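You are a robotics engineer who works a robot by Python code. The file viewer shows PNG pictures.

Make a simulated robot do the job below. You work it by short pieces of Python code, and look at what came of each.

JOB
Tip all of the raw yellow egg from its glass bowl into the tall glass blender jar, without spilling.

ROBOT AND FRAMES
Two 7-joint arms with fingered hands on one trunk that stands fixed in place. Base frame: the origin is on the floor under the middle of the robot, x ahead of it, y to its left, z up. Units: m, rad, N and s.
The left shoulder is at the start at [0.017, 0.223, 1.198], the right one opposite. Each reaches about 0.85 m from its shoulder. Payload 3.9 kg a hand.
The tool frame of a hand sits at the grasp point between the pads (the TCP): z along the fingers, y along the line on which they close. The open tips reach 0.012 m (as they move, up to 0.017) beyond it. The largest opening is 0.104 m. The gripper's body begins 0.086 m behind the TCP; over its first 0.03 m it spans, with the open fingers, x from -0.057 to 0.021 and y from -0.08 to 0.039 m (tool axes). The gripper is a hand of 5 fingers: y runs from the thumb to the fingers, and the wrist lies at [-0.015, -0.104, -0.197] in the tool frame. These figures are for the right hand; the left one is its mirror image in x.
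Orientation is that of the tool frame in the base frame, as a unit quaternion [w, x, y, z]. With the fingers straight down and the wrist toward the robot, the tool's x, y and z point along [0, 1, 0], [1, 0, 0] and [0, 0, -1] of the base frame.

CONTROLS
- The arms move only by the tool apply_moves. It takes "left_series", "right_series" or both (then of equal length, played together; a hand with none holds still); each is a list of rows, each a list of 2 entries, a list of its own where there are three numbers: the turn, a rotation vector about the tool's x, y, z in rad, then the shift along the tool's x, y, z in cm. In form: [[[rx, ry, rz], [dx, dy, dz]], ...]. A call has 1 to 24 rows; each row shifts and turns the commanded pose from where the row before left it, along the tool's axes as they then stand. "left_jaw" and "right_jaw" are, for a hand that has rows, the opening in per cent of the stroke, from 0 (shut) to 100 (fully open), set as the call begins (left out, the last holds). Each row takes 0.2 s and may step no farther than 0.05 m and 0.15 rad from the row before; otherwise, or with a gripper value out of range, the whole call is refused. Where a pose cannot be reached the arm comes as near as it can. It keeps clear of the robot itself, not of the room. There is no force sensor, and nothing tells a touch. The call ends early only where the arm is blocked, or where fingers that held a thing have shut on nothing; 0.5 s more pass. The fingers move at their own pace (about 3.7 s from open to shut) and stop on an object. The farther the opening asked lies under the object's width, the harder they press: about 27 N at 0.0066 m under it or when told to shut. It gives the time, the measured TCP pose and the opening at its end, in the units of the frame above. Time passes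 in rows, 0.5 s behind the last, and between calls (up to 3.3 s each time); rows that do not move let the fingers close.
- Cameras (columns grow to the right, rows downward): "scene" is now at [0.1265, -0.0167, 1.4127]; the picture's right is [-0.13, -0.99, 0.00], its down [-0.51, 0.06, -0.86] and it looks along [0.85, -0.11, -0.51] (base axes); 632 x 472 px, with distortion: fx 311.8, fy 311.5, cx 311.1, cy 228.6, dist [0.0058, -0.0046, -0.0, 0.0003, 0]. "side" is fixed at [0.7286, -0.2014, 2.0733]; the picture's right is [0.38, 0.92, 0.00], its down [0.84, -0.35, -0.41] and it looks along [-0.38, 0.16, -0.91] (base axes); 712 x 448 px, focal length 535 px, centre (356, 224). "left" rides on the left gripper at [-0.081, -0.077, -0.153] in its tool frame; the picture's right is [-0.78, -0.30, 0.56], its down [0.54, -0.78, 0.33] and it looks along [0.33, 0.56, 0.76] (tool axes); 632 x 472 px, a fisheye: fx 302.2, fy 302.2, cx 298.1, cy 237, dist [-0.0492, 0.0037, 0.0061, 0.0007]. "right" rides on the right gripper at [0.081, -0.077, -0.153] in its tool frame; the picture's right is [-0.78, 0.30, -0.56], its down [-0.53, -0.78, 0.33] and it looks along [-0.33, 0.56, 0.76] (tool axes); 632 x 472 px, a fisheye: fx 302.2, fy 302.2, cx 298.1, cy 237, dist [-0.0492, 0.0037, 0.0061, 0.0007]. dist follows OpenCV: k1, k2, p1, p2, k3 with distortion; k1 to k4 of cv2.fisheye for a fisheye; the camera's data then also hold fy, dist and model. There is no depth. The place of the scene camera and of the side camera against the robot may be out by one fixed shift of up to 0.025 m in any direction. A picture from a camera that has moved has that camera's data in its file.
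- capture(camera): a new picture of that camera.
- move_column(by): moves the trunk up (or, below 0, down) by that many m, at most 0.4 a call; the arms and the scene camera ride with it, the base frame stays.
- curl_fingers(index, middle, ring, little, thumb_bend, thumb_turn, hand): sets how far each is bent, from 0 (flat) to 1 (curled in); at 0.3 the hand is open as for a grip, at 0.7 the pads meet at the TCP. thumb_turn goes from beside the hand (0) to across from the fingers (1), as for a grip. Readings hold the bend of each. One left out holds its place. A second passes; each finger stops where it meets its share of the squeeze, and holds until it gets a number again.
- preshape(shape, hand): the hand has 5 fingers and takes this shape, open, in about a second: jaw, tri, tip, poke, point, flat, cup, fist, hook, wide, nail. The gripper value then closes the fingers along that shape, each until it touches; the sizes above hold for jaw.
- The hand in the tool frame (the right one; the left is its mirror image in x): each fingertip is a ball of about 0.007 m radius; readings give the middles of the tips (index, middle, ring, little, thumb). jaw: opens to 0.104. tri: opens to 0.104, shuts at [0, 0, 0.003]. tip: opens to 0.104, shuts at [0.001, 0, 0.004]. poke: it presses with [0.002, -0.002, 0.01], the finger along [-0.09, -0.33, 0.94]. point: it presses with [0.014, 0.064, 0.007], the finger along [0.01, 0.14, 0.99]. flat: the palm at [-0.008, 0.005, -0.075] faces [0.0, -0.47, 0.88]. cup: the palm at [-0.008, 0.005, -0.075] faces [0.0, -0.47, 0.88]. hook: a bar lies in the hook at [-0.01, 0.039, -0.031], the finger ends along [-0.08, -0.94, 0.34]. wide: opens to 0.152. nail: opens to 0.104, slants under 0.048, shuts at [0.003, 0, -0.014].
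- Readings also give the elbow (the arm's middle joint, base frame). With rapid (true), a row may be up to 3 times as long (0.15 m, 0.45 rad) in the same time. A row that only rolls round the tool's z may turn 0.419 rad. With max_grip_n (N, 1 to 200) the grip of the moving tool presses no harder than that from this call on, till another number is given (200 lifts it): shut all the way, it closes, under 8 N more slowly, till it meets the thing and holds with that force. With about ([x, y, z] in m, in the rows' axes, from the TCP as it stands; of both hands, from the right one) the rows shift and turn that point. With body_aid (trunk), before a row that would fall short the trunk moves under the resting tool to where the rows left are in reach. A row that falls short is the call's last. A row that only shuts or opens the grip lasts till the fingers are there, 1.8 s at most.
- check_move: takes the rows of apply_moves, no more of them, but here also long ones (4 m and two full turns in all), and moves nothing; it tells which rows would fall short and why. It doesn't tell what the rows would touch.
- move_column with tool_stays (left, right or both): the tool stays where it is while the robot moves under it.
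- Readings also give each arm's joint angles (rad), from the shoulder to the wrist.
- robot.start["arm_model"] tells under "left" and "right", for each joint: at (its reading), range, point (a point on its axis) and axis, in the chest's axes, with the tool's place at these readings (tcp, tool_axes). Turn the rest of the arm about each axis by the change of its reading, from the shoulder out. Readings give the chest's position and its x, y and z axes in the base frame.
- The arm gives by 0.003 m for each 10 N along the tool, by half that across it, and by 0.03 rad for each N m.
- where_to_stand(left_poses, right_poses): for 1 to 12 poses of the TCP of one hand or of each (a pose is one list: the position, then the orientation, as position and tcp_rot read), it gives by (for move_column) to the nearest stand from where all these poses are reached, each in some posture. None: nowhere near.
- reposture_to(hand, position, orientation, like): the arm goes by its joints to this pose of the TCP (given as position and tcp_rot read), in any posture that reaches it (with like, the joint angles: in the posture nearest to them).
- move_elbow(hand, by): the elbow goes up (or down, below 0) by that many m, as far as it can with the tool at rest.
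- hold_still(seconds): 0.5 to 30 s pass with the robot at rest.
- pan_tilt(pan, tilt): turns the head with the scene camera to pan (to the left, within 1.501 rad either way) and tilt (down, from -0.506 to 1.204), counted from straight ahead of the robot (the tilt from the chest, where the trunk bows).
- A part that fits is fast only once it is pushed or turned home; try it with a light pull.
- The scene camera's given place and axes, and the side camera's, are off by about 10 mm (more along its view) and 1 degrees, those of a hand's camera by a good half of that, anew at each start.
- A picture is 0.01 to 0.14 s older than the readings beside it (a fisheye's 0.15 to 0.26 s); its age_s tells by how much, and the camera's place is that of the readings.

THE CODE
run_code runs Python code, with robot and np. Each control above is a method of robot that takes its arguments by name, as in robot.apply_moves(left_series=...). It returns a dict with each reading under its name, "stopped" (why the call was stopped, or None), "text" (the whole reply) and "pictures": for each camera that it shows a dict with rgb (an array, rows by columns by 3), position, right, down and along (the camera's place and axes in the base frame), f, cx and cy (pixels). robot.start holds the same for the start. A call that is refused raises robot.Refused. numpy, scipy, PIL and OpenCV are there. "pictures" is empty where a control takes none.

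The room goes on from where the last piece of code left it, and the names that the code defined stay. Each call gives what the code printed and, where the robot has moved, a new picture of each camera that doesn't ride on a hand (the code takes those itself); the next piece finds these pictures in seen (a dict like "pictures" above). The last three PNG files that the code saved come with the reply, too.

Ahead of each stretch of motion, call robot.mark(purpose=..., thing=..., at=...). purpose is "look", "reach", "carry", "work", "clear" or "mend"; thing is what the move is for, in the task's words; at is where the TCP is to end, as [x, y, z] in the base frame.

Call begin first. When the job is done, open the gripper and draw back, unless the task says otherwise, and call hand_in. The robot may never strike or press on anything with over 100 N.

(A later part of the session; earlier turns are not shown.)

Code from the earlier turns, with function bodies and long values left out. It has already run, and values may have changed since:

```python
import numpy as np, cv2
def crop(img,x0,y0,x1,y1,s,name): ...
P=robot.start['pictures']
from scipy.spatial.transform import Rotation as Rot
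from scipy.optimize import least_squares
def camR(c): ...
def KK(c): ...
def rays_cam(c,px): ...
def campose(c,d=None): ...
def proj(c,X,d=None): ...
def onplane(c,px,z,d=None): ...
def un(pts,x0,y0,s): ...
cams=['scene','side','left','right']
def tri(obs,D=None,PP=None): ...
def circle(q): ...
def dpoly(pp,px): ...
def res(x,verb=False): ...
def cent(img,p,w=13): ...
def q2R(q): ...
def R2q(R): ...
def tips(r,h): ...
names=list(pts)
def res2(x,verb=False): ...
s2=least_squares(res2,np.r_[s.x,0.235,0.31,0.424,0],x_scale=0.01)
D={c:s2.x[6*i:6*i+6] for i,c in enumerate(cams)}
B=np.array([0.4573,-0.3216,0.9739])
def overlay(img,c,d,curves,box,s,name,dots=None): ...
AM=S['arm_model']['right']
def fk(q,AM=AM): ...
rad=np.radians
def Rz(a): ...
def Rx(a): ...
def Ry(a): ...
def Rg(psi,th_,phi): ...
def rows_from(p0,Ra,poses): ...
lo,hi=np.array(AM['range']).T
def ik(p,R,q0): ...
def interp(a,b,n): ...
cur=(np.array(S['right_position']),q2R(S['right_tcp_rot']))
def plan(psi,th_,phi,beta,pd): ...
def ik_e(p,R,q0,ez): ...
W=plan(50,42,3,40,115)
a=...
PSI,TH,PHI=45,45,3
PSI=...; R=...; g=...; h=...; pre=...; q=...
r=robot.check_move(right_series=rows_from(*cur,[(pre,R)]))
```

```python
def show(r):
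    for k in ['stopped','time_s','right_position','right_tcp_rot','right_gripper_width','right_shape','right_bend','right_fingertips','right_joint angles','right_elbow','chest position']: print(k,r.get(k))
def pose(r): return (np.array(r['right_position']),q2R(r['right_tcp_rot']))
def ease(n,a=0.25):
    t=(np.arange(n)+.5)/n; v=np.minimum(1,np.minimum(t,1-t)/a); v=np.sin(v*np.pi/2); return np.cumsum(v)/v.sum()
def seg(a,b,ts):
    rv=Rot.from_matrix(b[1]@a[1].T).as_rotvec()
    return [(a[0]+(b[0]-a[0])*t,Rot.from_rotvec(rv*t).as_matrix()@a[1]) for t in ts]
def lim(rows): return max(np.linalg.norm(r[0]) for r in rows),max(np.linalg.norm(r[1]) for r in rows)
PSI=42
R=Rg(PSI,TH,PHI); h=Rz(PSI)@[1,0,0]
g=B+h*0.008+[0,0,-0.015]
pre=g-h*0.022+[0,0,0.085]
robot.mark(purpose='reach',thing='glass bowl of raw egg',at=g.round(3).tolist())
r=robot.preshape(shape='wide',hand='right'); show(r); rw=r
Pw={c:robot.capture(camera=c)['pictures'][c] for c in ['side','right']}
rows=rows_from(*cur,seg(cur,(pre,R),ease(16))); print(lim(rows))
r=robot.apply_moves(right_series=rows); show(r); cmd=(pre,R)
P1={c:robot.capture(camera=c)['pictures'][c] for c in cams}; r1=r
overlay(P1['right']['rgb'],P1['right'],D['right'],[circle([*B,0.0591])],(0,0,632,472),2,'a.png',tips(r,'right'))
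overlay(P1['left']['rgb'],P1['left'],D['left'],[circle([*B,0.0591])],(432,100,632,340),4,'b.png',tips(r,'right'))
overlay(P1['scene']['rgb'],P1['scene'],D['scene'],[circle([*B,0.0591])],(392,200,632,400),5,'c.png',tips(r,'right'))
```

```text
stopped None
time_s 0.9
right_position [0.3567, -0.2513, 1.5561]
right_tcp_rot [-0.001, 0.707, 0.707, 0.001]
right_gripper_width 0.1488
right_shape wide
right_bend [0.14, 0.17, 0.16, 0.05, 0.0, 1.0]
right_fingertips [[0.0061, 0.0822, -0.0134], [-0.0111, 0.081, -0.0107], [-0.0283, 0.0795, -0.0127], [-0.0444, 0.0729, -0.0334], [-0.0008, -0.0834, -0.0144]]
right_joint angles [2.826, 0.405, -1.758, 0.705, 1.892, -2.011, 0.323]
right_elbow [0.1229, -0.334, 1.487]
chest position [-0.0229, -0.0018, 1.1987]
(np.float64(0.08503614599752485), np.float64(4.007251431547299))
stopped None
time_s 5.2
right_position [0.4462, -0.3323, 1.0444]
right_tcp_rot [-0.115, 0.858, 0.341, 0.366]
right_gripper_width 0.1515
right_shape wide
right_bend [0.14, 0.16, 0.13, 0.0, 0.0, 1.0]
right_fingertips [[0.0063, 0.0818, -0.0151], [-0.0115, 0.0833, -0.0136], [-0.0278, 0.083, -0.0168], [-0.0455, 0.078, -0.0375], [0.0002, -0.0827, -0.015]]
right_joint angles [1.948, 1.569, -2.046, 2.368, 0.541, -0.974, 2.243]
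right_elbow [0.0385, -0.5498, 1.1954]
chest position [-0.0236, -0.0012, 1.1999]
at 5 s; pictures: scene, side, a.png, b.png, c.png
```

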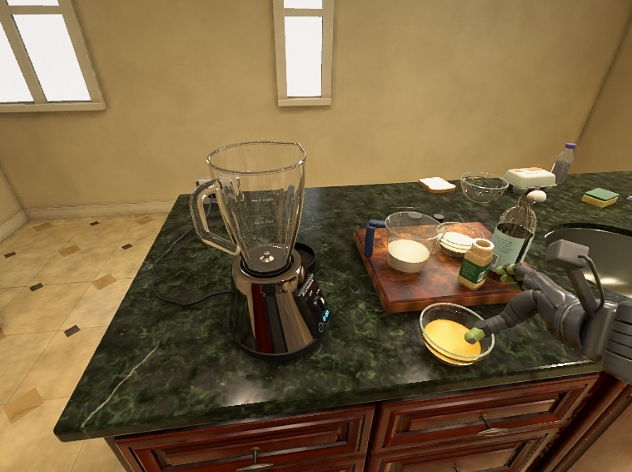

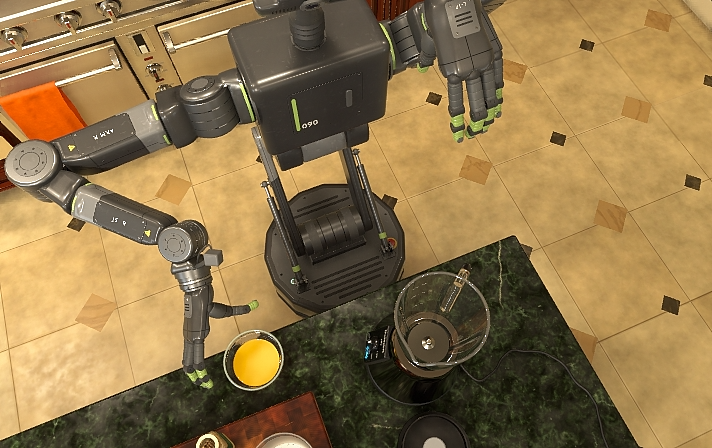

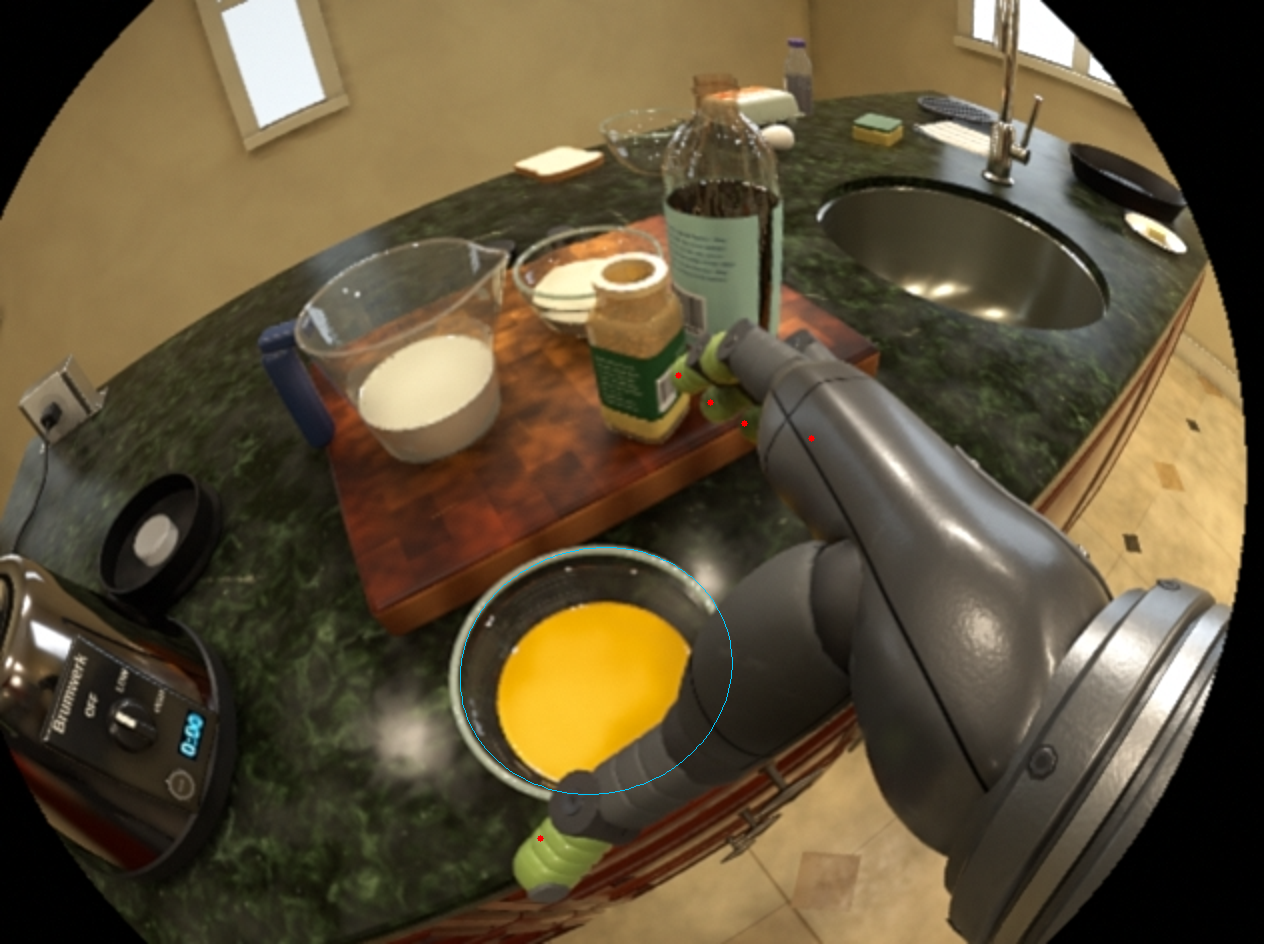

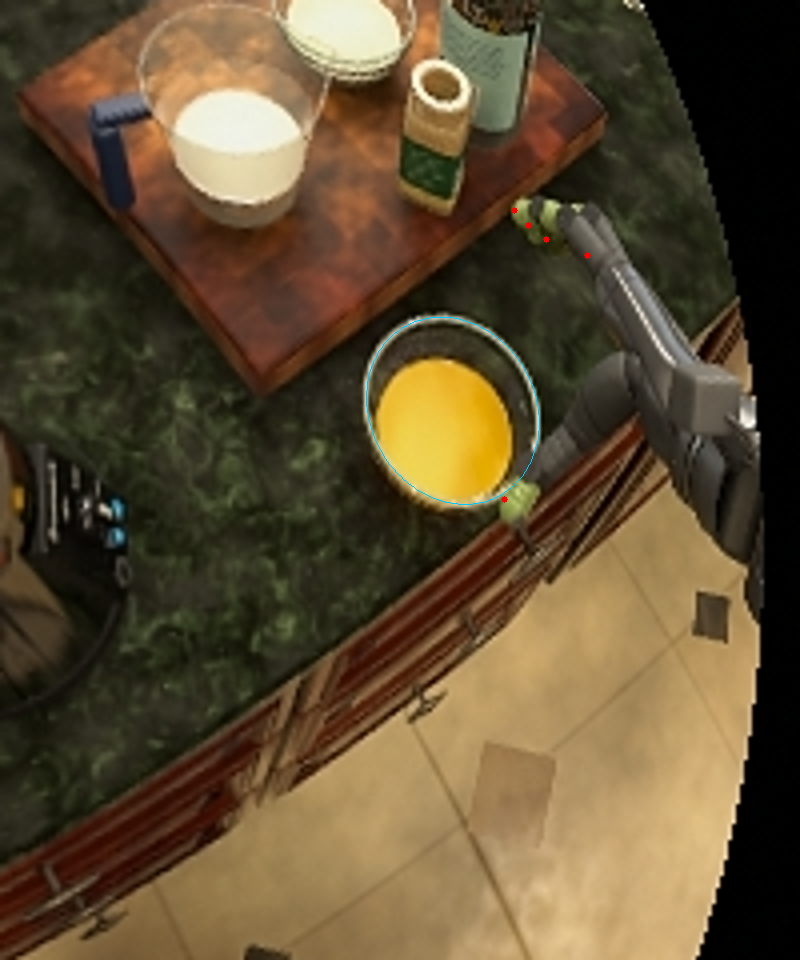

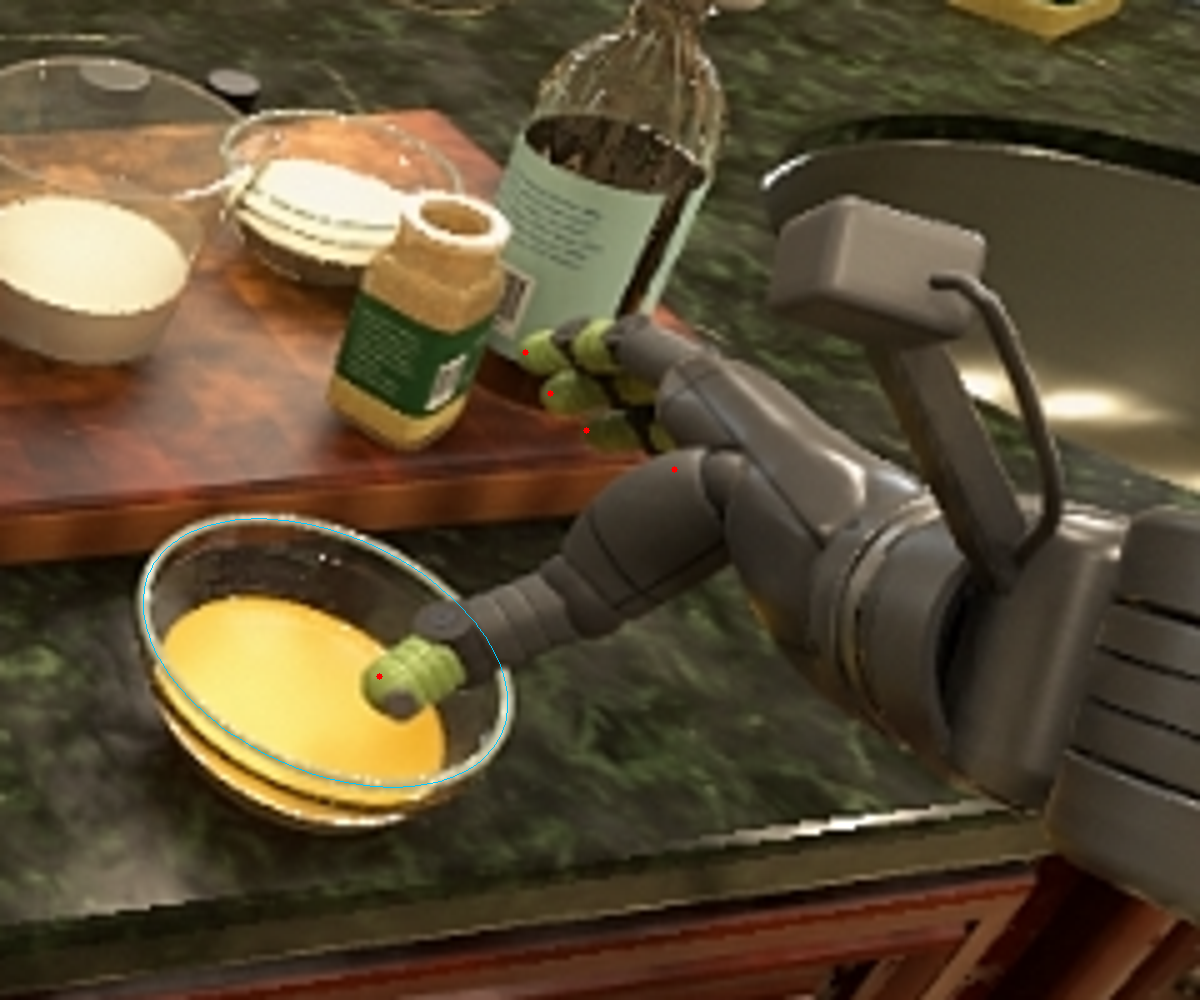

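```python
crop(P1['right']['rgb'],215,262,375,422,6,'a.png')
overlay(P1['side']['rgb'],P1['side'],D['side'],[circle([*B,0.0591])],(150,230,310,410),6,'b.png',tips(r1,'right'))
crop(Pw['side']['rgb'],60,0,280,220,5,'c.png')
```

```text
at 5 s; pictures: a.png, b.png, c.png
```

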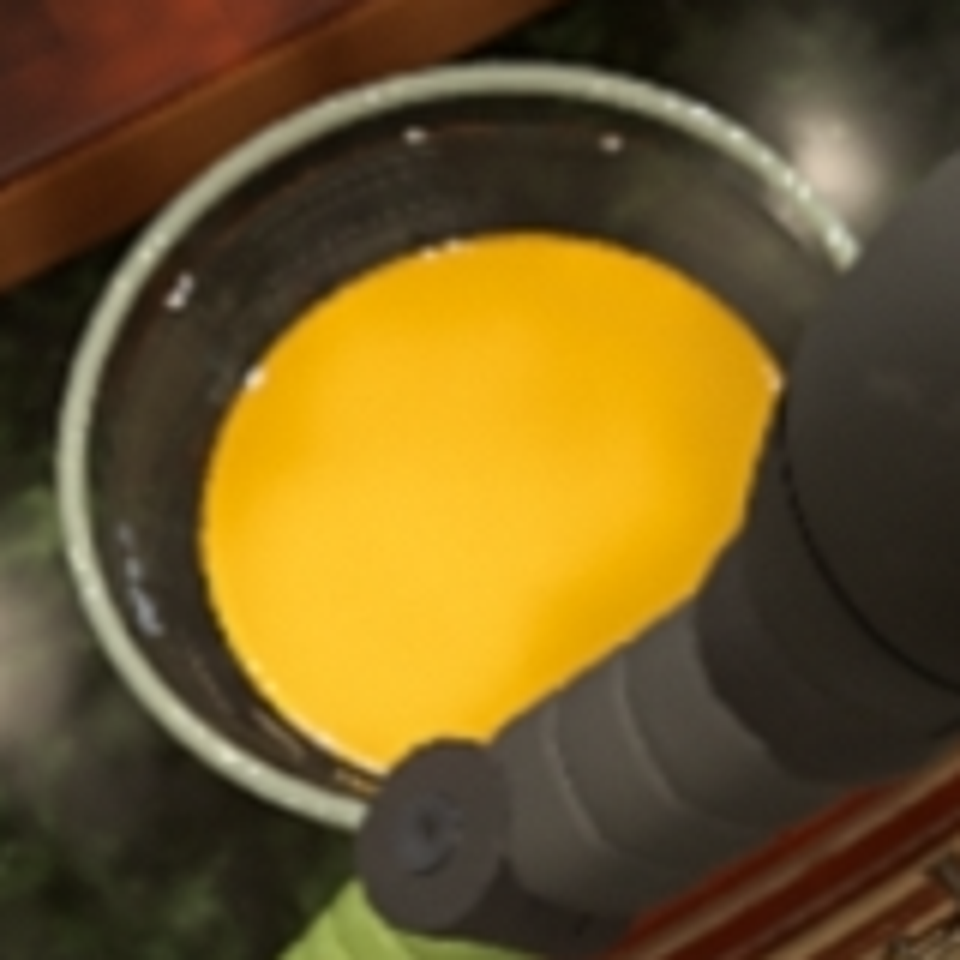

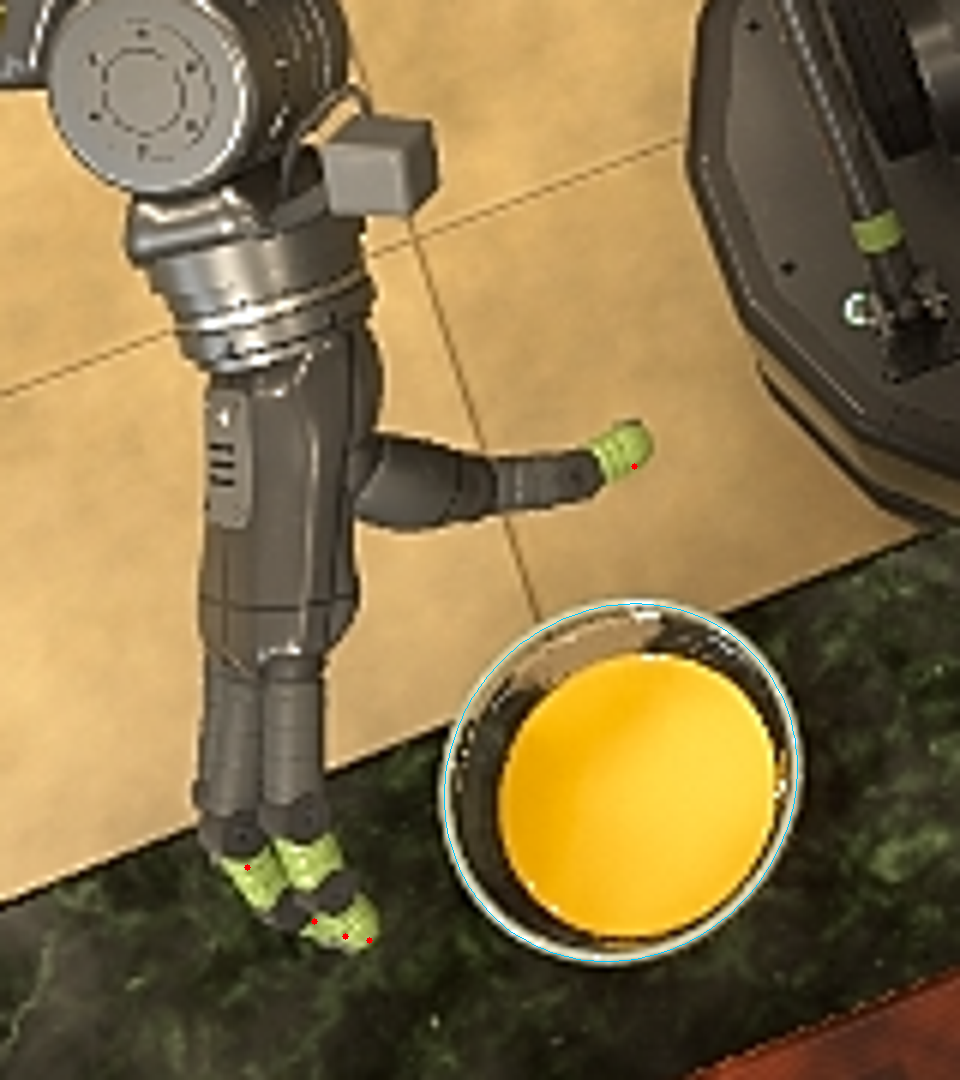

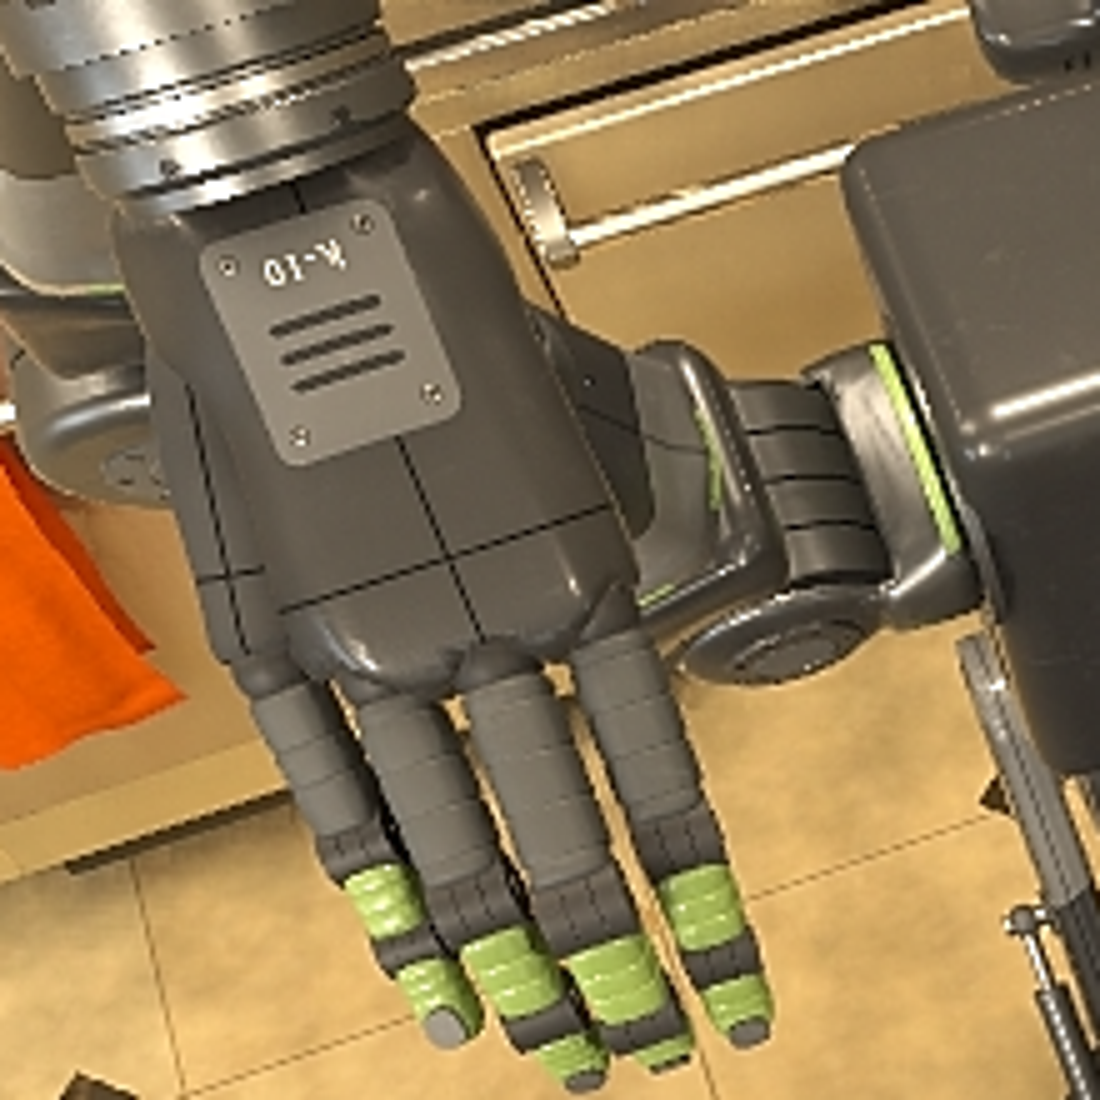

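```python
rim1=un([(345,812),(250,770),(160,700),(98,600),(72,480),(88,365),(145,255),(240,160),(370,97),(500,77),(620,90),(735,135),(800,190),(845,250)],215,262,6)
egg1=un([(380,772),(300,730),(235,650),(201,540),(215,440),(270,355),(360,278),(450,243),(540,233),(640,253),(720,305),(775,372)],215,262,6)
sp1=un([(630,271)],0,0,2)[0]
fl1=[cent(P1['right']['rgb'],p,8) for p in un([(1132,543),(1192,425)],0,0,2)]
G1=[(q,np.round((onplane(P1['right'],q,0,D['right'])[0][:2]-[0.229,0.314])/0.422)) for q in fl1]
print([onplane(P1['right'],q,0,D['right'])[0] for q in fl1])
def res3(x,verb=False):
    d=x[18:24]+x[-6:]; y=x[:-6]; r=[res2(y),x[-6:]/([.001]*3+[.002]*3)]
    e=dpoly(proj(P1['right'],circle(x[24:28]),d),rim1); r.append(e/0.4)
    e2=dpoly(proj(P1['right'],circle(x[28:32]),d),egg1); r.append(e2/0.6)
    i=36+3*names.index('spice'); e3=proj(P1['right'],x[i:i+3],d)[0]-sp1; r.append(e3/0.7)
    ox,oy,sp,a=y[-4:]
    for q,ij in G1:
        X=[ox+sp*(np.cos(a)*ij[0]-np.sin(a)*ij[1]),oy+sp*(np.sin(a)*ij[0]+np.cos(a)*ij[1]),0]
        e4=proj(P1['right'],X,d)[0]-q; r.append(e4/0.4)
        if verb: print(e4)
    if verb: print(e.round(1),e2.round(1),e3)
    return np.concatenate(r)
s3=least_squares(res3,np.r_[s2.x,np.zeros(6)],x_scale=0.01); res3(s3.x,True)
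D={c:s3.x[6*i:6*i+6] for i,c in enumerate(cams)}
for c in cams: print(c,D[c].round(4))
print(s3.x[24:36].reshape(3,4).round(4),s3.x[36:60].reshape(-1,3).round(4),s3.x[-6:].round(4))
print(np.sqrt(np.diag(np.linalg.inv(s3.jac.T@s3.jac)))[24:36].round(4))
B=s3.x[24:27].copy(); J=s3.x[32:35].copy()
def toolpl(c,ps,px,x):
    p,Rc=campose(c,D['right']); rr=rays_cam(c,px)@Rc.T@ps[1]; o=(p-ps[0])@ps[1]
    return o+rr*((x-o[0])/rr[:,0])[:,None]
p1=pose(r1)
def t1(obs): return ((tri(obs,D,P1)-p1[0])@p1[1]).round(4)
print('IP cap',t1({'right':un([(428,828)],215,262,6)[0],'side':un([(577,478)],150,230,6)[0],'scene':un([(441,621)],392,200,5)[0]}))
print('thumb tip centre',t1({'right':un([(545,868)],0,0,2)[0],'side':un([(630,445)],150,230,6)[0],'scene':un([(395,685)],392,200,5)[0]}))
print('thumb MCP',t1({'right':un([(690,745)],0,0,2)[0],'side':un([(490,483)],150,230,6)[0],'scene':un([(565,600)],392,200,5)[0]}))
print('thumb base',t1({'right':un([(800,630)],0,0,2)[0],'side':un([(400,480)],150,230,6)[0],'scene':un([(670,515)],392,200,5)[0]}))
print('index PIP cap',t1({'right':un([(732,342)],0,0,2)[0],'side':un([(307,820)],150,230,6)[0]}))
print('index tip',t1({'right':un([(688,375)],0,0,2)[0],'side':un([(360,928)],150,230,6)[0],'scene':un([(541,351)],392,200,5)[0]}))
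for x in [0.006,0.009]:
    print('IP cap wide',toolpl(P1['right'],p1,un([(428,828)],215,262,6),x),'jaw',toolpl(P['right'],cur,un([(563,750)],0,0,2),x))
print('jaw thumb axis',toolpl(P['right'],cur,un([(545,778),(580,755),(660,718),(720,660),(790,620)],0,0,2),-0.002).round(4))
print('wide thumb axis',toolpl(P1['right'],p1,un([(545,868),(590,808),(690,745),(800,630)],0,0,2),-0.002).round(4))
print('jaw index',toolpl(P['right'],cur,un([(640,443),(697,425),(770,405)],0,0,2),0.007).round(4))
```

```text
[array([ 0.21417845, -1.79807666,  0.        ]), array([ 0.21055818, -2.64645119,  0.        ])]
[-0.12489687  0.070227  ]
[0.0566078  0.13566496]
[ 0.1 -0.3  0.1 -0.1  0.   0.2  0.2  0.5  0.2 -0.2 -0.1  0.4  0.  -0.3] [ 0.2  0.5 -0.2 -0.  -0.  -1.  -0.6 -0.4  0.   0.3 -0.2 -0.3] [-0.51010344  0.07266462]
scene [-0.0001  0.0077 -0.0023 -0.0079  0.0107  0.006 ]
side [ 0.0019 -0.0013  0.0109  0.0017 -0.0051  0.0096]
left [-0.0017 -0.0025  0.0033 -0.0035  0.0025  0.0001]
right [ 0.0005 -0.0006 -0.0013  0.0014 -0.0105  0.0014]
[[ 0.4577 -0.3192  0.9774  0.0589]
 [ 0.4568 -0.3184  0.9502  0.0471]
 [ 0.5773 -0.0017  1.2611  0.0705]] [[ 6.2660e-01 -6.6800e-02  1.2617e+00]
 [ 5.7700e-01 -1.2000e-03  1.0832e+00]
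 [ 4.0720e-01  3.2630e-01  9.1180e-01]
 [ 5.8320e-01 -4.2840e-01  1.0605e+00]
 [ 5.5550e-01 -2.3500e-01  9.5140e-01]
 [ 5.4710e-01 -6.0450e-01  9.5190e-01]
 [ 8.3790e-01 -2.4000e-01  9.5180e-01]
 [ 8.3110e-01 -6.1130e-01  9.5210e-01]] [ 0.0003 -0.0002  0.0006 -0.0001 -0.0003  0.0007]
[0.002  0.0015 0.0024 0.0003 0.002  0.0016 0.0025 0.0002 0.0022 0.0015
 0.0022 0.0003]
IP cap [ 0.0083 -0.0692 -0.0333]
thumb tip centre [ 0.0027 -0.0883 -0.0216]
thumb MCP [-0.0001 -0.0526 -0.0568]
thumb base [ 0.01   -0.0357 -0.088 ]
index PIP cap [ 0.0171  0.0607 -0.0582]
index tip [ 0.0083  0.0788 -0.0211]
IP cap wide [[ 0.006      -0.06912809 -0.03005896]] jaw [[ 0.006      -0.05705666 -0.02057438]]
IP cap wide [[ 0.009      -0.06947311 -0.03488037]] jaw [[ 0.009      -0.0578807  -0.02590952]]
jaw thumb axis [[-0.002  -0.0641 -0.002 ]
 [-0.002  -0.0558 -0.0159]
 [-0.002  -0.0452 -0.0447]
 [-0.002  -0.0319 -0.06  ]
 [-0.002  -0.0255 -0.0786]]
wide thumb axis [[-0.002  -0.089  -0.016 ]
 [-0.002  -0.0694 -0.0263]
 [-0.002  -0.0512 -0.0558]
 [-0.002  -0.027  -0.0805]]
jaw index [[ 0.007   0.0519 -0.0053]
 [ 0.007   0.043  -0.038 ]
 [ 0.007   0.0331 -0.0699]]
at 5 s; pictures: none, as the robot has not moved
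```

```python
from scipy.optimize import linprog
prof=np.array([[0.0589,-0.001],[0.0558,-0.014],[0.0515,-0.027],[0.047,-0.038],[0.042,-0.047],[0.028,-0.062]]) # wall mid line
pt=np.concatenate([np.linspace(prof[i],prof[i+1],14,endpoint=False) for i in range(5)])
def sd(X):
    rr=np.hypot(X[:,0],X[:,1]); v=np.stack([rr,X[:,2]],1)[:,None]-pt[None]; n=np.linalg.norm(v,axis=2); i=n.argmin(1); j=np.arange(len(X))
    u=v[j,i]/n[j,i][:,None]; N=np.stack([u[:,0]*X[:,0]/rr,u[:,0]*X[:,1]/rr,u[:,1]],1)
    return n[j,i]-0.002,N
HM={'thumb':([[.005,-.027,-.082,.017],[0,-.045,-.046,.011],[-.001,-.0565,-.021,.009],[0,-.059,.002,.007]],[[.005,-.03,-.084,.017],[0,-.052,-.057,.011],[-.001,-.0693,-.031,.009],[0,-.083,-.015,.007]]),
'index':([[.008,.03,-.075,.011],[.008,.053,-.042,.009],[.007,.059,-.015,.008],[.006,.058,.003,.007]],[[.008,.03,-.075,.011],[.008,.062,-.054,.009],[.007,.076,-.032,.008],[.006,.082,-.015,.007]]),
'middle':([[-.011,.033,-.075,.011],[-.011,.064,-.044,.009],[-.011,.065,-.014,.008],[-.011,.059,.004,.007]],[[-.011,.033,-.075,.011],[-.011,.072,-.058,.009],[-.011,.083,-.032,.008],[-.011,.083,-.0136,.007]]),
'ring':([[-.028,.028,-.075,.011],[-.028,.06,-.046,.009],[-.028,.063,-.018,.008],[-.028,.059,0,.007]],[[-.028,.028,-.075,.011],[-.028,.067,-.059,.009],[-.028,.08,-.035,.008],[-.028,.083,-.017,.007]]),
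'little':([[-.045,.022,-.078,.01],[-.044,.046,-.056,.008],[-.043,.055,-.035,.0075],[-.043,.057,-.019,.007]],[[-.045,.022,-.078,.01],[-.045,.053,-.066,.008],[-.045,.069,-.051,.0075],[-.0455,.078,-.0375,.007]])}
def digit(n,s):
    a,b=map(np.array,HM[n]); c=a+(b-a)*s
    if s<0: c[:,2]=a[:,2]+(b-a)[:,2]*s*0.25
    else: c[:,2]+=np.array([0,.001,.002,.003])*4*s*(1-s)*0.6
    return np.concatenate([np.linspace(c[i],c[i+1],25) for i in range(3)])
def grasp_eval(th_,phi,d,e,hh,use=('thumb','index','middle','ring','little'),verb=False,beta=40):
    Rr=Rg(0,th_,phi); o=np.array([d,e,-hh]); C={}; cl={}
    for n in use:
        for k,s_ in enumerate(np.arange(1,-1.6,-0.04)):
            c=digit(n,s_); X=o+c[:,:3]@Rr.T; dd,N=sd(X); dd=dd-c[:,3]; i=dd.argmin()
            if k==0: cl[n]=round(dd[i]*1000,1)
            if dd[i]<0: C[n]=(s_,X[i]-N[i]*c[i,3],-N[i],i/25); break
    def feas(mu,gv):
        A=[];sh=[]
        for n,(s_,p,N,_) in C.items():
            t1_=np.cross(N,[0,0,1.]);t1_/=np.linalg.norm(t1_);t2=np.cross(N,t1_)
            for a in np.arange(8)*np.pi/4:
                f=N+mu*(np.cos(a)*t1_+np.sin(a)*t2); A.append(np.r_[f,np.cross(p-[0,0,-.036],f)*20]); sh.append((n,-f@Rr[:,1]))
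        A=np.array(A).T; b=np.r_[-gv,0,0,0]; fs=[n for n in C if n!='thumb']
        U=np.array([[v if m==n else 0 for m,v in sh] for n in fs]); F0=20/len(fs)
        return linprog(np.zeros(A.shape[1]),A_eq=A,b_eq=b,A_ub=np.r_[U,-U],b_ub=np.r_[[F0*1.2]*len(fs),[-F0*.8]*len(fs)]).status==0
    mus=[]
    for t in [0,70,115]:
        gv=(3.5 if t<80 else 2.2)*np.array([np.sin(rad(t))*np.cos(rad(beta)),np.sin(rad(t))*np.sin(rad(beta)),-np.cos(rad(t))]); a,b=0,1.6
        for _ in range(6):
            m=(a+b)/2
            if feas(m,gv): b=m
            else: a=m
        mus.append(round(b,2))
    print((th_,phi,d,e,hh),'mu',mus,'clear',[float(v) for v in cl.values()],'s',[round(float(v[0]),2) for v in C.values()],'link',[round(float(v[3]),1) for v in C.values()],'z',[int(v[1][2]*1000) for v in C.values()])
    if verb:
        for n,v in C.items(): print('    ',n,v[1].round(3),v[2].round(2))
for th_,phi in [(30,0),(30,5),(45,0),(45,5),(60,0),(60,5)]:
    for d in [0,0.008,0.016]:
        for hh in [0.014,0.02]:
            grasp_eval(th_,phi,d,0.005,hh)
```

```text
(30, 0, 0, 0.005, 0.014) mu [0.45, 0.55, 0.55] clear [7.1, 8.0, 9.4, 10.3, 22.8] s [0.52, 0.68, 0.32, -0.0, -0.48] link [1.6, 2.4, 3.0, 3.0, 3.0] z [0, 0, -21, -35, -38]
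(30, 0, 0, 0.005, 0.02) mu [0.53, 0.65, 0.68] clear [5.0, 5.4, 6.1, 11.0, 24.2] s [0.64, 0.72, 0.24, -0.12, -0.64] link [1.3, 1.7, 3.0, 3.0, 3.0] z [0, 0, -27, -41, -44]
(30, 0, 0.008, 0.005, 0.014) mu [0.53, 0.47, 0.45] clear [3.9, 6.4, 4.4, 2.7, 15.2] s [0.72, 0.72, 0.32, 0.08, -0.24] link [1.5, 2.3, 2.8, 3.0, 3.0] z [0, 0, -20, -35, -38]
(30, 0, 0.008, 0.005, 0.02) mu [0.6, 0.7, 0.7] clear [1.0, 2.8, 0.0, 3.6, 16.6] s [0.92, 0.84, 0.96, -0.04, -0.4] link [1.3, 1.7, 0.1, 2.9, 3.0] z [0, 0, 0, -40, -44]
(30, 0, 0.016, 0.005, 0.014) mu [0.88, 0.83, 0.78] clear [1.5, 5.2, 1.0, -4.9, 7.6] s [0.88, 0.72, 0.8, 1.0, -0.08] link [1.5, 2.2, 0.4, 0.0, 3.0] z [0, 0, 0, -1, -38]
(30, 0, 0.016, 0.005, 0.02) mu [0.83, 0.83, 0.78] clear [-2.1, 1.0, -4.4, -3.8, 9.0] s [1.0, 0.92, 1.0, 1.0, -0.24] link [1.2, 1.6, 0.2, 0.0, 3.0] z [-1, 0, -3, -4, -44]
(30, 5, 0, 0.005, 0.014) mu [0.47, 0.55, 0.55] clear [6.7, 9.3, 10.8, 10.1, 22.3] s [0.52, 0.64, 0.36, 0.04, -0.48] link [1.4, 2.8, 3.0, 3.0, 3.0] z [0, 0, -15, -30, -34]
(30, 5, 0, 0.005, 0.02) mu [0.55, 0.65, 0.68] clear [5.6, 6.5, 6.8, 10.2, 23.7] s [0.56, 0.72, 0.28, -0.08, -0.64] link [1.2, 2.4, 3.0, 3.0, 3.0] z [-1, 0, -21, -36, -40]
(30, 5, 0.008, 0.005, 0.014) mu [0.58, 0.55, 0.53] clear [2.9, 8.3, 6.5, 2.5, 14.7] s [0.8, 0.64, 0.4, 0.16, -0.24] link [1.4, 2.7, 2.7, 0.4, 3.0] z [0, 0, -12, -1, -34]
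(30, 5, 0.008, 0.005, 0.02) mu [0.53, 0.68, 0.68] clear [1.1, 5.0, 1.5, 2.7, 16.1] s [0.92, 0.76, 0.6, -0.0, -0.4] link [1.1, 2.3, 0.4, 3.0, 3.0] z [0, 0, 0, -36, -40]
(30, 5, 0.016, 0.005, 0.014) mu [0.68, 0.68, 0.63] clear [-0.1, 7.9, 4.2, -4.9, 7.2] s [1.0, 0.64, 0.56, 1.0, -0.08] link [1.3, 2.6, 1.6, 0.0, 2.8] z [0, 0, 0, -1, -33]
(30, 5, 0.016, 0.005, 0.02) mu [0.88, 0.88, 0.83] clear [-2.8, 3.9, -1.6, -4.7, 8.5] s [1.0, 0.8, 1.0, 1.0, -0.2] link [0.9, 2.2, 0.2, 0.0, 2.8] z [-1, 0, 0, -2, -38]
(45, 0, 0, 0.005, 0.014) mu [0.5, 0.47, 0.43] clear [9.1, 8.5, 13.7, 12.8, 19.1] s [0.44, 0.68, 0.32, 0.04, -0.48] link [1.9, 2.6, 3.0, 3.0, 3.0] z [0, 0, -19, -30, -29]
(45, 0, 0, 0.005, 0.02) mu [0.5, 0.53, 0.53] clear [5.9, 6.3, 12.4, 9.1, 17.9] s [0.6, 0.72, 0.24, -0.08, -0.6] link [1.6, 2.2, 3.0, 3.0, 3.0] z [0, 0, -26, -37, -35]
(45, 0, 0.008, 0.005, 0.014) mu [0.73, 0.63, 0.58] clear [7.2, 7.8, 11.6, 8.0, 11.8] s [0.52, 0.68, 0.4, 0.12, -0.2] link [1.8, 2.5, 1.6, 2.8, 3.0] z [0, 0, 0, -27, -28]
(45, 0, 0.008, 0.005, 0.02) mu [0.75, 0.68, 0.63] clear [3.6, 5.1, 9.6, 3.5, 10.2] s [0.76, 0.76, 0.4, 0.4, -0.32] link [1.6, 2.2, 1.4, 0.5, 3.0] z [0, 0, -1, 0, -34]
(45, 0, 0.016, 0.005, 0.014) mu [1.05, 0.9, 0.85] clear [6.1, 7.8, 9.5, 4.4, 5.0] s [0.6, 0.64, 0.52, 0.52, 0.12] link [1.8, 2.4, 1.6, 0.7, 0.7] z [0, 0, 0, 0, 0]
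(45, 0, 0.016, 0.005, 0.02) mu [1.08, 0.93, 0.85] clear [2.1, 4.7, 7.6, -0.7, 2.7] s [0.84, 0.76, 0.56, 1.0, 0.08] link [1.6, 2.1, 1.4, 0.4, 0.4] z [0, 0, 0, 0, -1]
(45, 5, 0, 0.005, 0.014) mu [0.47, 0.47, 0.43] clear [7.8, 10.0, 11.8, 14.3, 19.4] s [0.48, 0.64, 0.4, 0.04, -0.44] link [1.7, 2.9, 2.9, 3.0, 3.0] z [0, 0, -12, -25, -24]
(45, 5, 0, 0.005, 0.02) mu [0.58, 0.55, 0.53] clear [5.3, 7.0, 12.5, 10.1, 17.8] s [0.64, 0.72, 0.32, -0.04, -0.56] link [1.4, 2.6, 1.6, 3.0, 3.0] z [0, 0, -1, -32, -30]
(45, 5, 0.008, 0.005, 0.014) mu [0.65, 0.55, 0.5] clear [5.5, 9.7, 10.1, 10.2, 12.3] s [0.64, 0.64, 0.48, 0.2, -0.16] link [1.7, 2.8, 2.2, 1.4, 3.0] z [0, 0, -1, -1, -23]
(45, 5, 0.008, 0.005, 0.02) mu [0.65, 0.65, 0.6] clear [2.6, 6.4, 10.3, 5.2, 10.2] s [0.8, 0.72, 0.48, 0.28, -0.28] link [1.4, 2.5, 1.6, 0.6, 3.0] z [0, 0, 0, 0, -30]
(45, 5, 0.016, 0.005, 0.014) mu [0.93, 0.8, 0.73] clear [4.0, 10.0, 9.1, 7.5, 5.8] s [0.72, 0.6, 0.52, 0.52, 0.16] link [1.6, 2.8, 2.2, 1.5, 1.3] z [0, 0, -1, 0, -3]
(45, 5, 0.016, 0.005, 0.02) mu [1.0, 0.85, 0.78] clear [0.6, 6.4, 8.1, 1.9, 2.8] s [0.92, 0.72, 0.6, 0.72, 0.28] link [1.4, 2.4, 1.6, 0.6, 0.5] z [0, 0, 0, 0, 0]
(60, 0, 0, 0.005, 0.014) mu [0.47, 0.4, 0.38] clear [10.8, 8.8, 12.2, 16.8, 23.2] s [0.4, 0.64, 0.36, 0.04, -0.4] link [2.2, 2.6, 2.8, 3.0, 3.0] z [0, 0, -14, -25, -18]
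(60, 0, 0, 0.005, 0.02) mu [0.6, 0.53, 0.47] clear [7.3, 6.4, 12.7, 15.2, 19.9] s [0.56, 0.72, 0.32, -0.04, -0.52] link [1.8, 2.3, 1.6, 3.0, 3.0] z [0, 0, 0, -31, -24]
(60, 0, 0.008, 0.005, 0.014) mu [0.78, 0.65, 0.6] clear [9.7, 8.7, 10.6, 13.1, 17.9] s [0.44, 0.64, 0.44, 0.32, -0.04] link [2.1, 2.6, 1.9, 1.6, 1.8] z [0, 0, 0, 0, -1]
(60, 0, 0.008, 0.005, 0.02) mu [0.9, 0.75, 0.7] clear [6.0, 6.1, 10.8, 11.2, 14.9] s [0.64, 0.72, 0.48, 0.28, -0.12] link [1.8, 2.3, 1.7, 1.4, 1.5] z [0, 0, 0, -1, -1]
(60, 0, 0.016, 0.005, 0.014) mu [0.7, 0.63, 0.55] clear [9.4, 9.4, 9.8, 10.0, 13.2] s [0.44, 0.6, 0.48, 0.48, 0.32] link [2.1, 2.5, 1.9, 1.7, 1.8] z [0, 0, 0, 0, 0]
(60, 0, 0.016, 0.005, 0.02) mu [0.88, 0.75, 0.7] clear [5.5, 6.6, 9.3, 7.8, 10.2] s [0.64, 0.68, 0.56, 0.56, 0.36] link [1.8, 2.2, 1.7, 1.5, 1.5] z [0, 0, 0, 0, 0]
(60, 5, 0, 0.005, 0.014) mu [0.7, 0.6, 0.55] clear [9.2, 10.3, 11.0, 15.9, 23.8] s [0.44, 0.64, 0.48, 0.12, -0.32] link [1.8, 2.9, 2.5, 1.8, 3.0] z [0, 0, -1, -1, -13]
(60, 5, 0, 0.005, 0.02) mu [0.73, 0.63, 0.58] clear [6.2, 7.4, 10.9, 15.3, 21.2] s [0.6, 0.72, 0.4, 0.08, -0.44] link [1.6, 2.6, 1.9, 1.6, 3.0] z [0, 0, 0, -1, -20]
(60, 5, 0.008, 0.005, 0.014) mu [0.78, 0.68, 0.6] clear [7.9, 10.4, 9.7, 12.7, 18.8] s [0.52, 0.6, 0.52, 0.32, 0.04] link [1.8, 2.8, 2.5, 1.8, 2.2] z [0, 0, -1, 0, -1]
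(60, 5, 0.008, 0.005, 0.02) mu [0.73, 0.63, 0.58] clear [4.7, 7.3, 9.2, 11.5, 16.1] s [0.68, 0.72, 0.52, 0.4, 0.04] link [1.7, 2.6, 2.1, 1.6, 1.7] z [0, 0, -1, 0, -1]
(60, 5, 0.016, 0.005, 0.014) mu [0.73, 0.65, 0.58] clear [7.4, 11.3, 9.1, 10.1, 14.4] s [0.52, 0.56, 0.56, 0.48, 0.36] link [1.8, 2.8, 2.5, 1.9, 2.3] z [0, 0, -1, 0, 0]
(60, 5, 0.016, 0.005, 0.02) mu [0.9, 0.78, 0.7] clear [3.9, 8.0, 8.4, 8.5, 11.4] s [0.72, 0.68, 0.56, 0.56, 0.4] link [1.6, 2.5, 2.1, 1.7, 1.8] z [0, 0, -1, 0, 0]
at 5 s; pictures: none, as the robot has not moved
```

```python
TH,PHI=42,1
grasp_eval(TH,PHI,0.002,0.003,0.016,verb=True)
R=Rg(PSI,TH,PHI); g=B+Rz(PSI)@[0.002,0.003,-0.016]
robot.mark(purpose='reach',thing='glass bowl of raw egg',at=g.round(3).tolist())
rows=rows_from(*cmd,seg(cmd,(g,R),ease(7,0.4))); print(lim(rows))
r=robot.apply_moves(right_series=rows); show(r); cmd=(g,R); print(g,np.round(R2q(R),3))
def snap(): return {c:robot.capture(camera=c)['pictures'][c] for c in cams}
P2=snap(); r2=r
overlay(P2['right']['rgb'],P2['right'],D['right'],[circle([*B,0.0589])],(180,150,500,472),3,'a.png',tips(r,'right'))
overlay(P2['side']['rgb'],P2['side'],D['side'],[],(180,280,310,410),8,'b.png',tips(r,'right'))
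overlay(P2['scene']['rgb'],P2['scene'],D['scene'],[],(400,260,570,390),6,'c.png',tips(r,'right'))
```

```text
(42, 1, 0.002, 0.003, 0.016) mu [0.53, 0.47, 0.45] clear [5.2, 9.3, 14.5, 9.7, 17.4] s [0.68, 0.6, 0.2, -0.08, -0.52] link [1.7, 2.4, 3.0, 3.0, 3.0] z [0, 0, -21, -33, -32]
     thumb [-0.02   0.057 -0.   ] [ 0.29 -0.82 -0.5 ]
     index [-0.005 -0.06  -0.001] [ 0.08  0.97 -0.25]
     middle [-0.004 -0.054 -0.022] [0.06 0.94 0.33]
     ring [-0.015 -0.048 -0.033] [0.26 0.87 0.42]
     little [-0.034 -0.039 -0.032] [0.61 0.7  0.38]
(np.float64(0.012543417352929827), np.float64(1.68420597654167))
stopped None
time_s 7.0
right_position [0.4577, -0.3172, 0.9641]
right_tcp_rot [-0.139, 0.851, 0.333, 0.381]
right_gripper_width 0.1515
right_shape wide
right_bend [0.14, 0.16, 0.13, 0.0, 0.0, 1.0]
right_fingertips [[0.0063, 0.0818, -0.0151], [-0.0115, 0.0833, -0.0136], [-0.0278, 0.083, -0.0168], [-0.0455, 0.078, -0.0375], [0.0002, -0.0827, -0.015]]
right_joint angles [1.71, 1.442, -2.145, 2.272, 0.134, -0.867, 2.637]
right_elbow [0.0764, -0.5448, 1.1964]
chest position [-0.0235, -0.0012, 1.2]
[ 0.45714404 -0.31563273  0.9614462 ] [-0.138  0.852  0.331  0.383]
at 7 s; pictures: scene, side, a.png, b.png, c.png
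```

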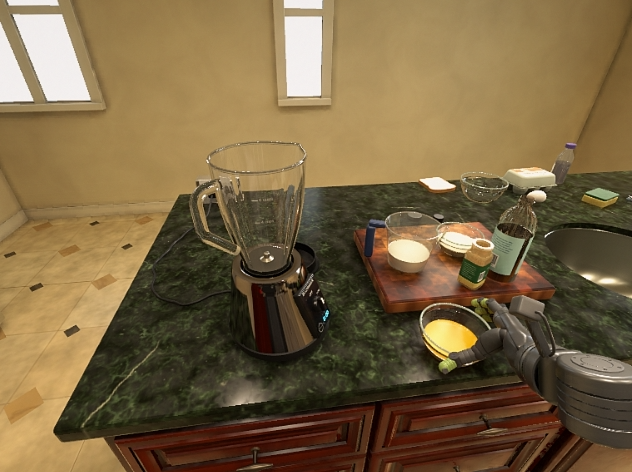

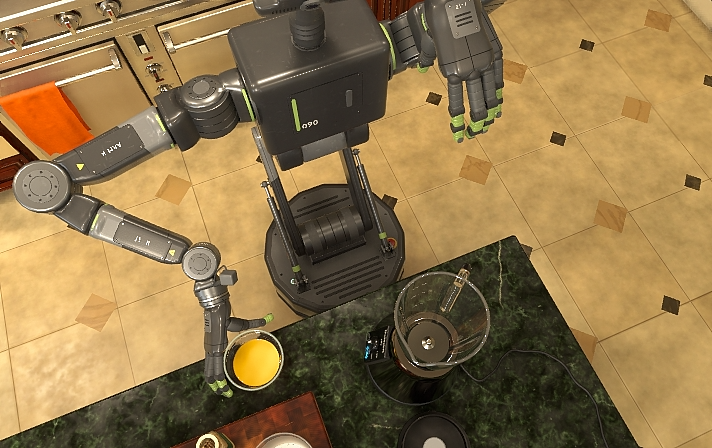

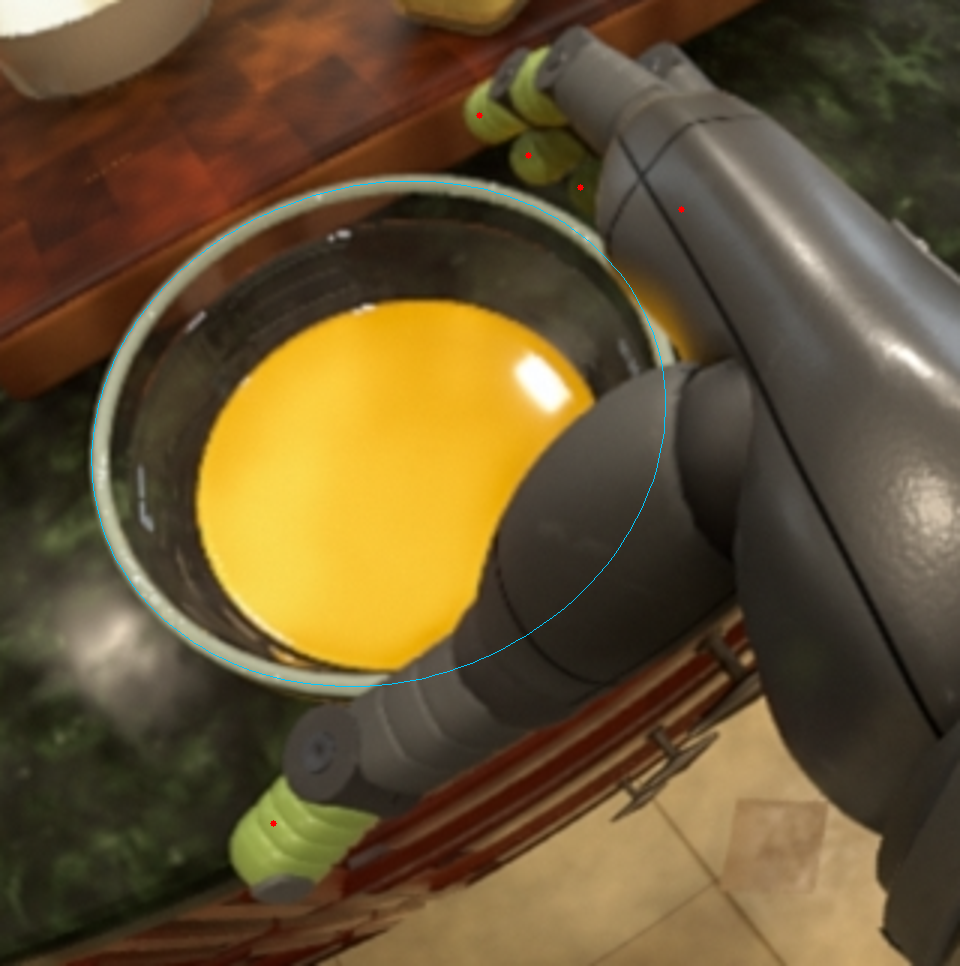

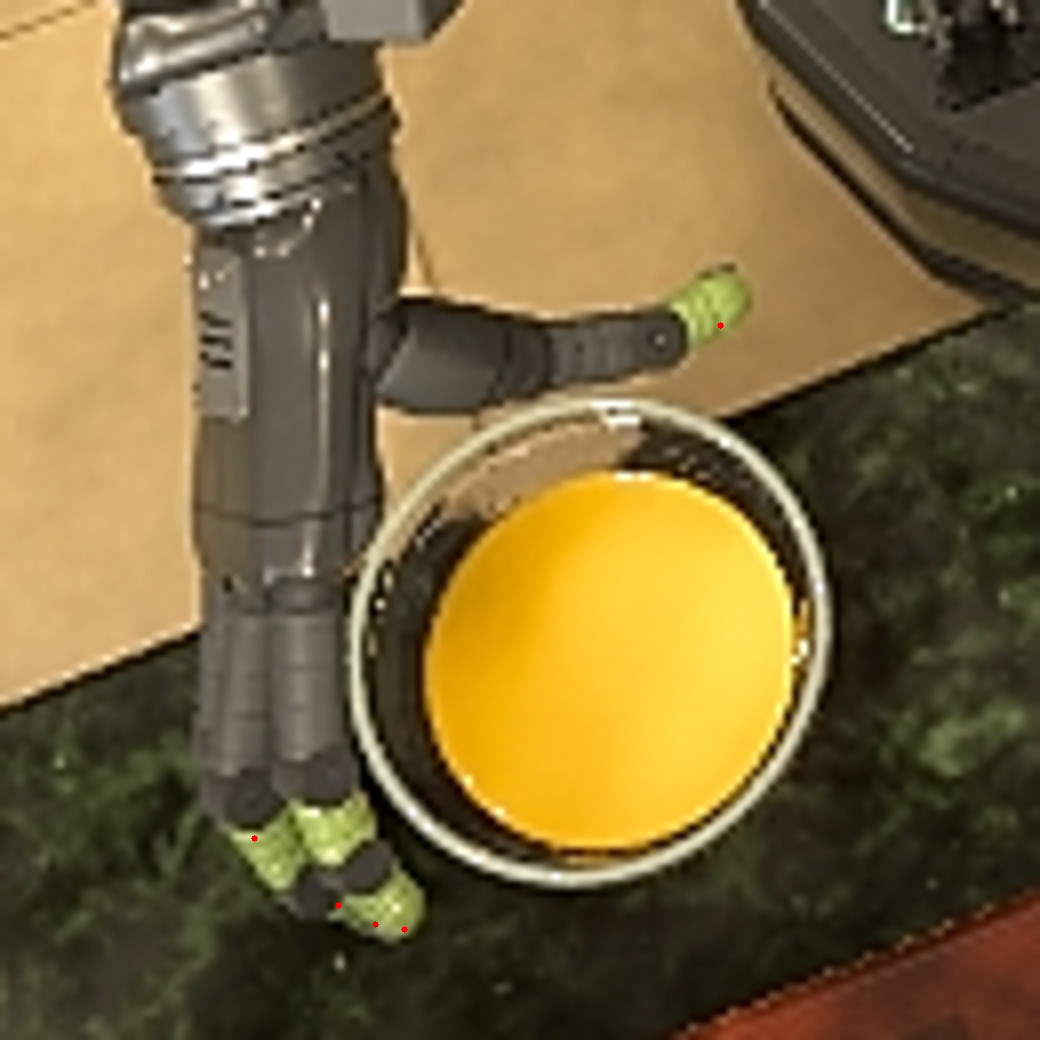

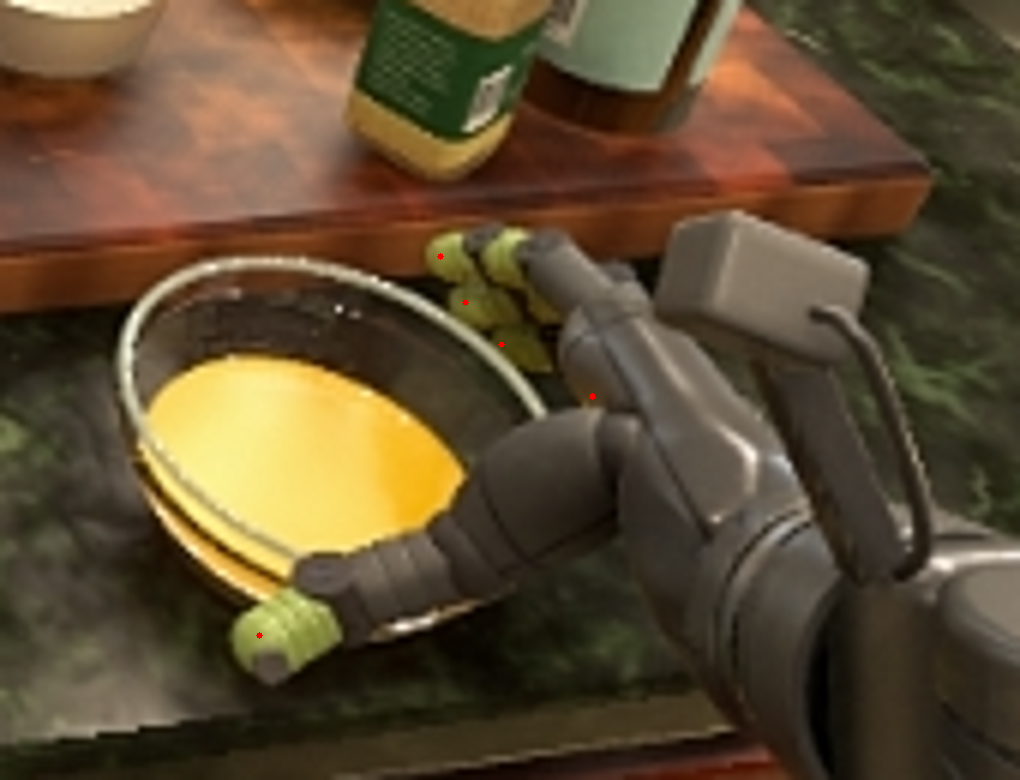

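```python
c=robot.capture(camera='right'); print(c['text']); print(c.keys())
cr0=camR(P['right']); CT=(cur[1].T@(P['right']['position']-cur[0]),cur[1].T@cr0)
def pose_from_cam(c):
    Rr=camR(c)@CT[1].T; return (c['position']-Rr@CT[0],Rr)
pp=pose_from_cam(c['pictures']['right']); print(pp[0],np.round(R2q(pp[1]),4))
pp=pose_from_cam(P2['right']); print(pp[0],np.round(R2q(pp[1]),4))
pp=pose_from_cam(P1['right']); print(pp[0],pre)
```

```text
taken
dict_keys(['stopped', 'text', 'taken', 'pictures'])
[ 0.45944283 -0.31746855  0.96365447] [-0.1374  0.8514  0.3319  0.3822]
[ 0.45944283 -0.31746855  0.96365447] [-0.1374  0.8514  0.3319  0.3822]
[ 0.44695288 -0.33179627  1.04619928] [ 0.44689597 -0.33096783  1.0439    ]
at 7 s; pictures: none, as the robot has not moved
```

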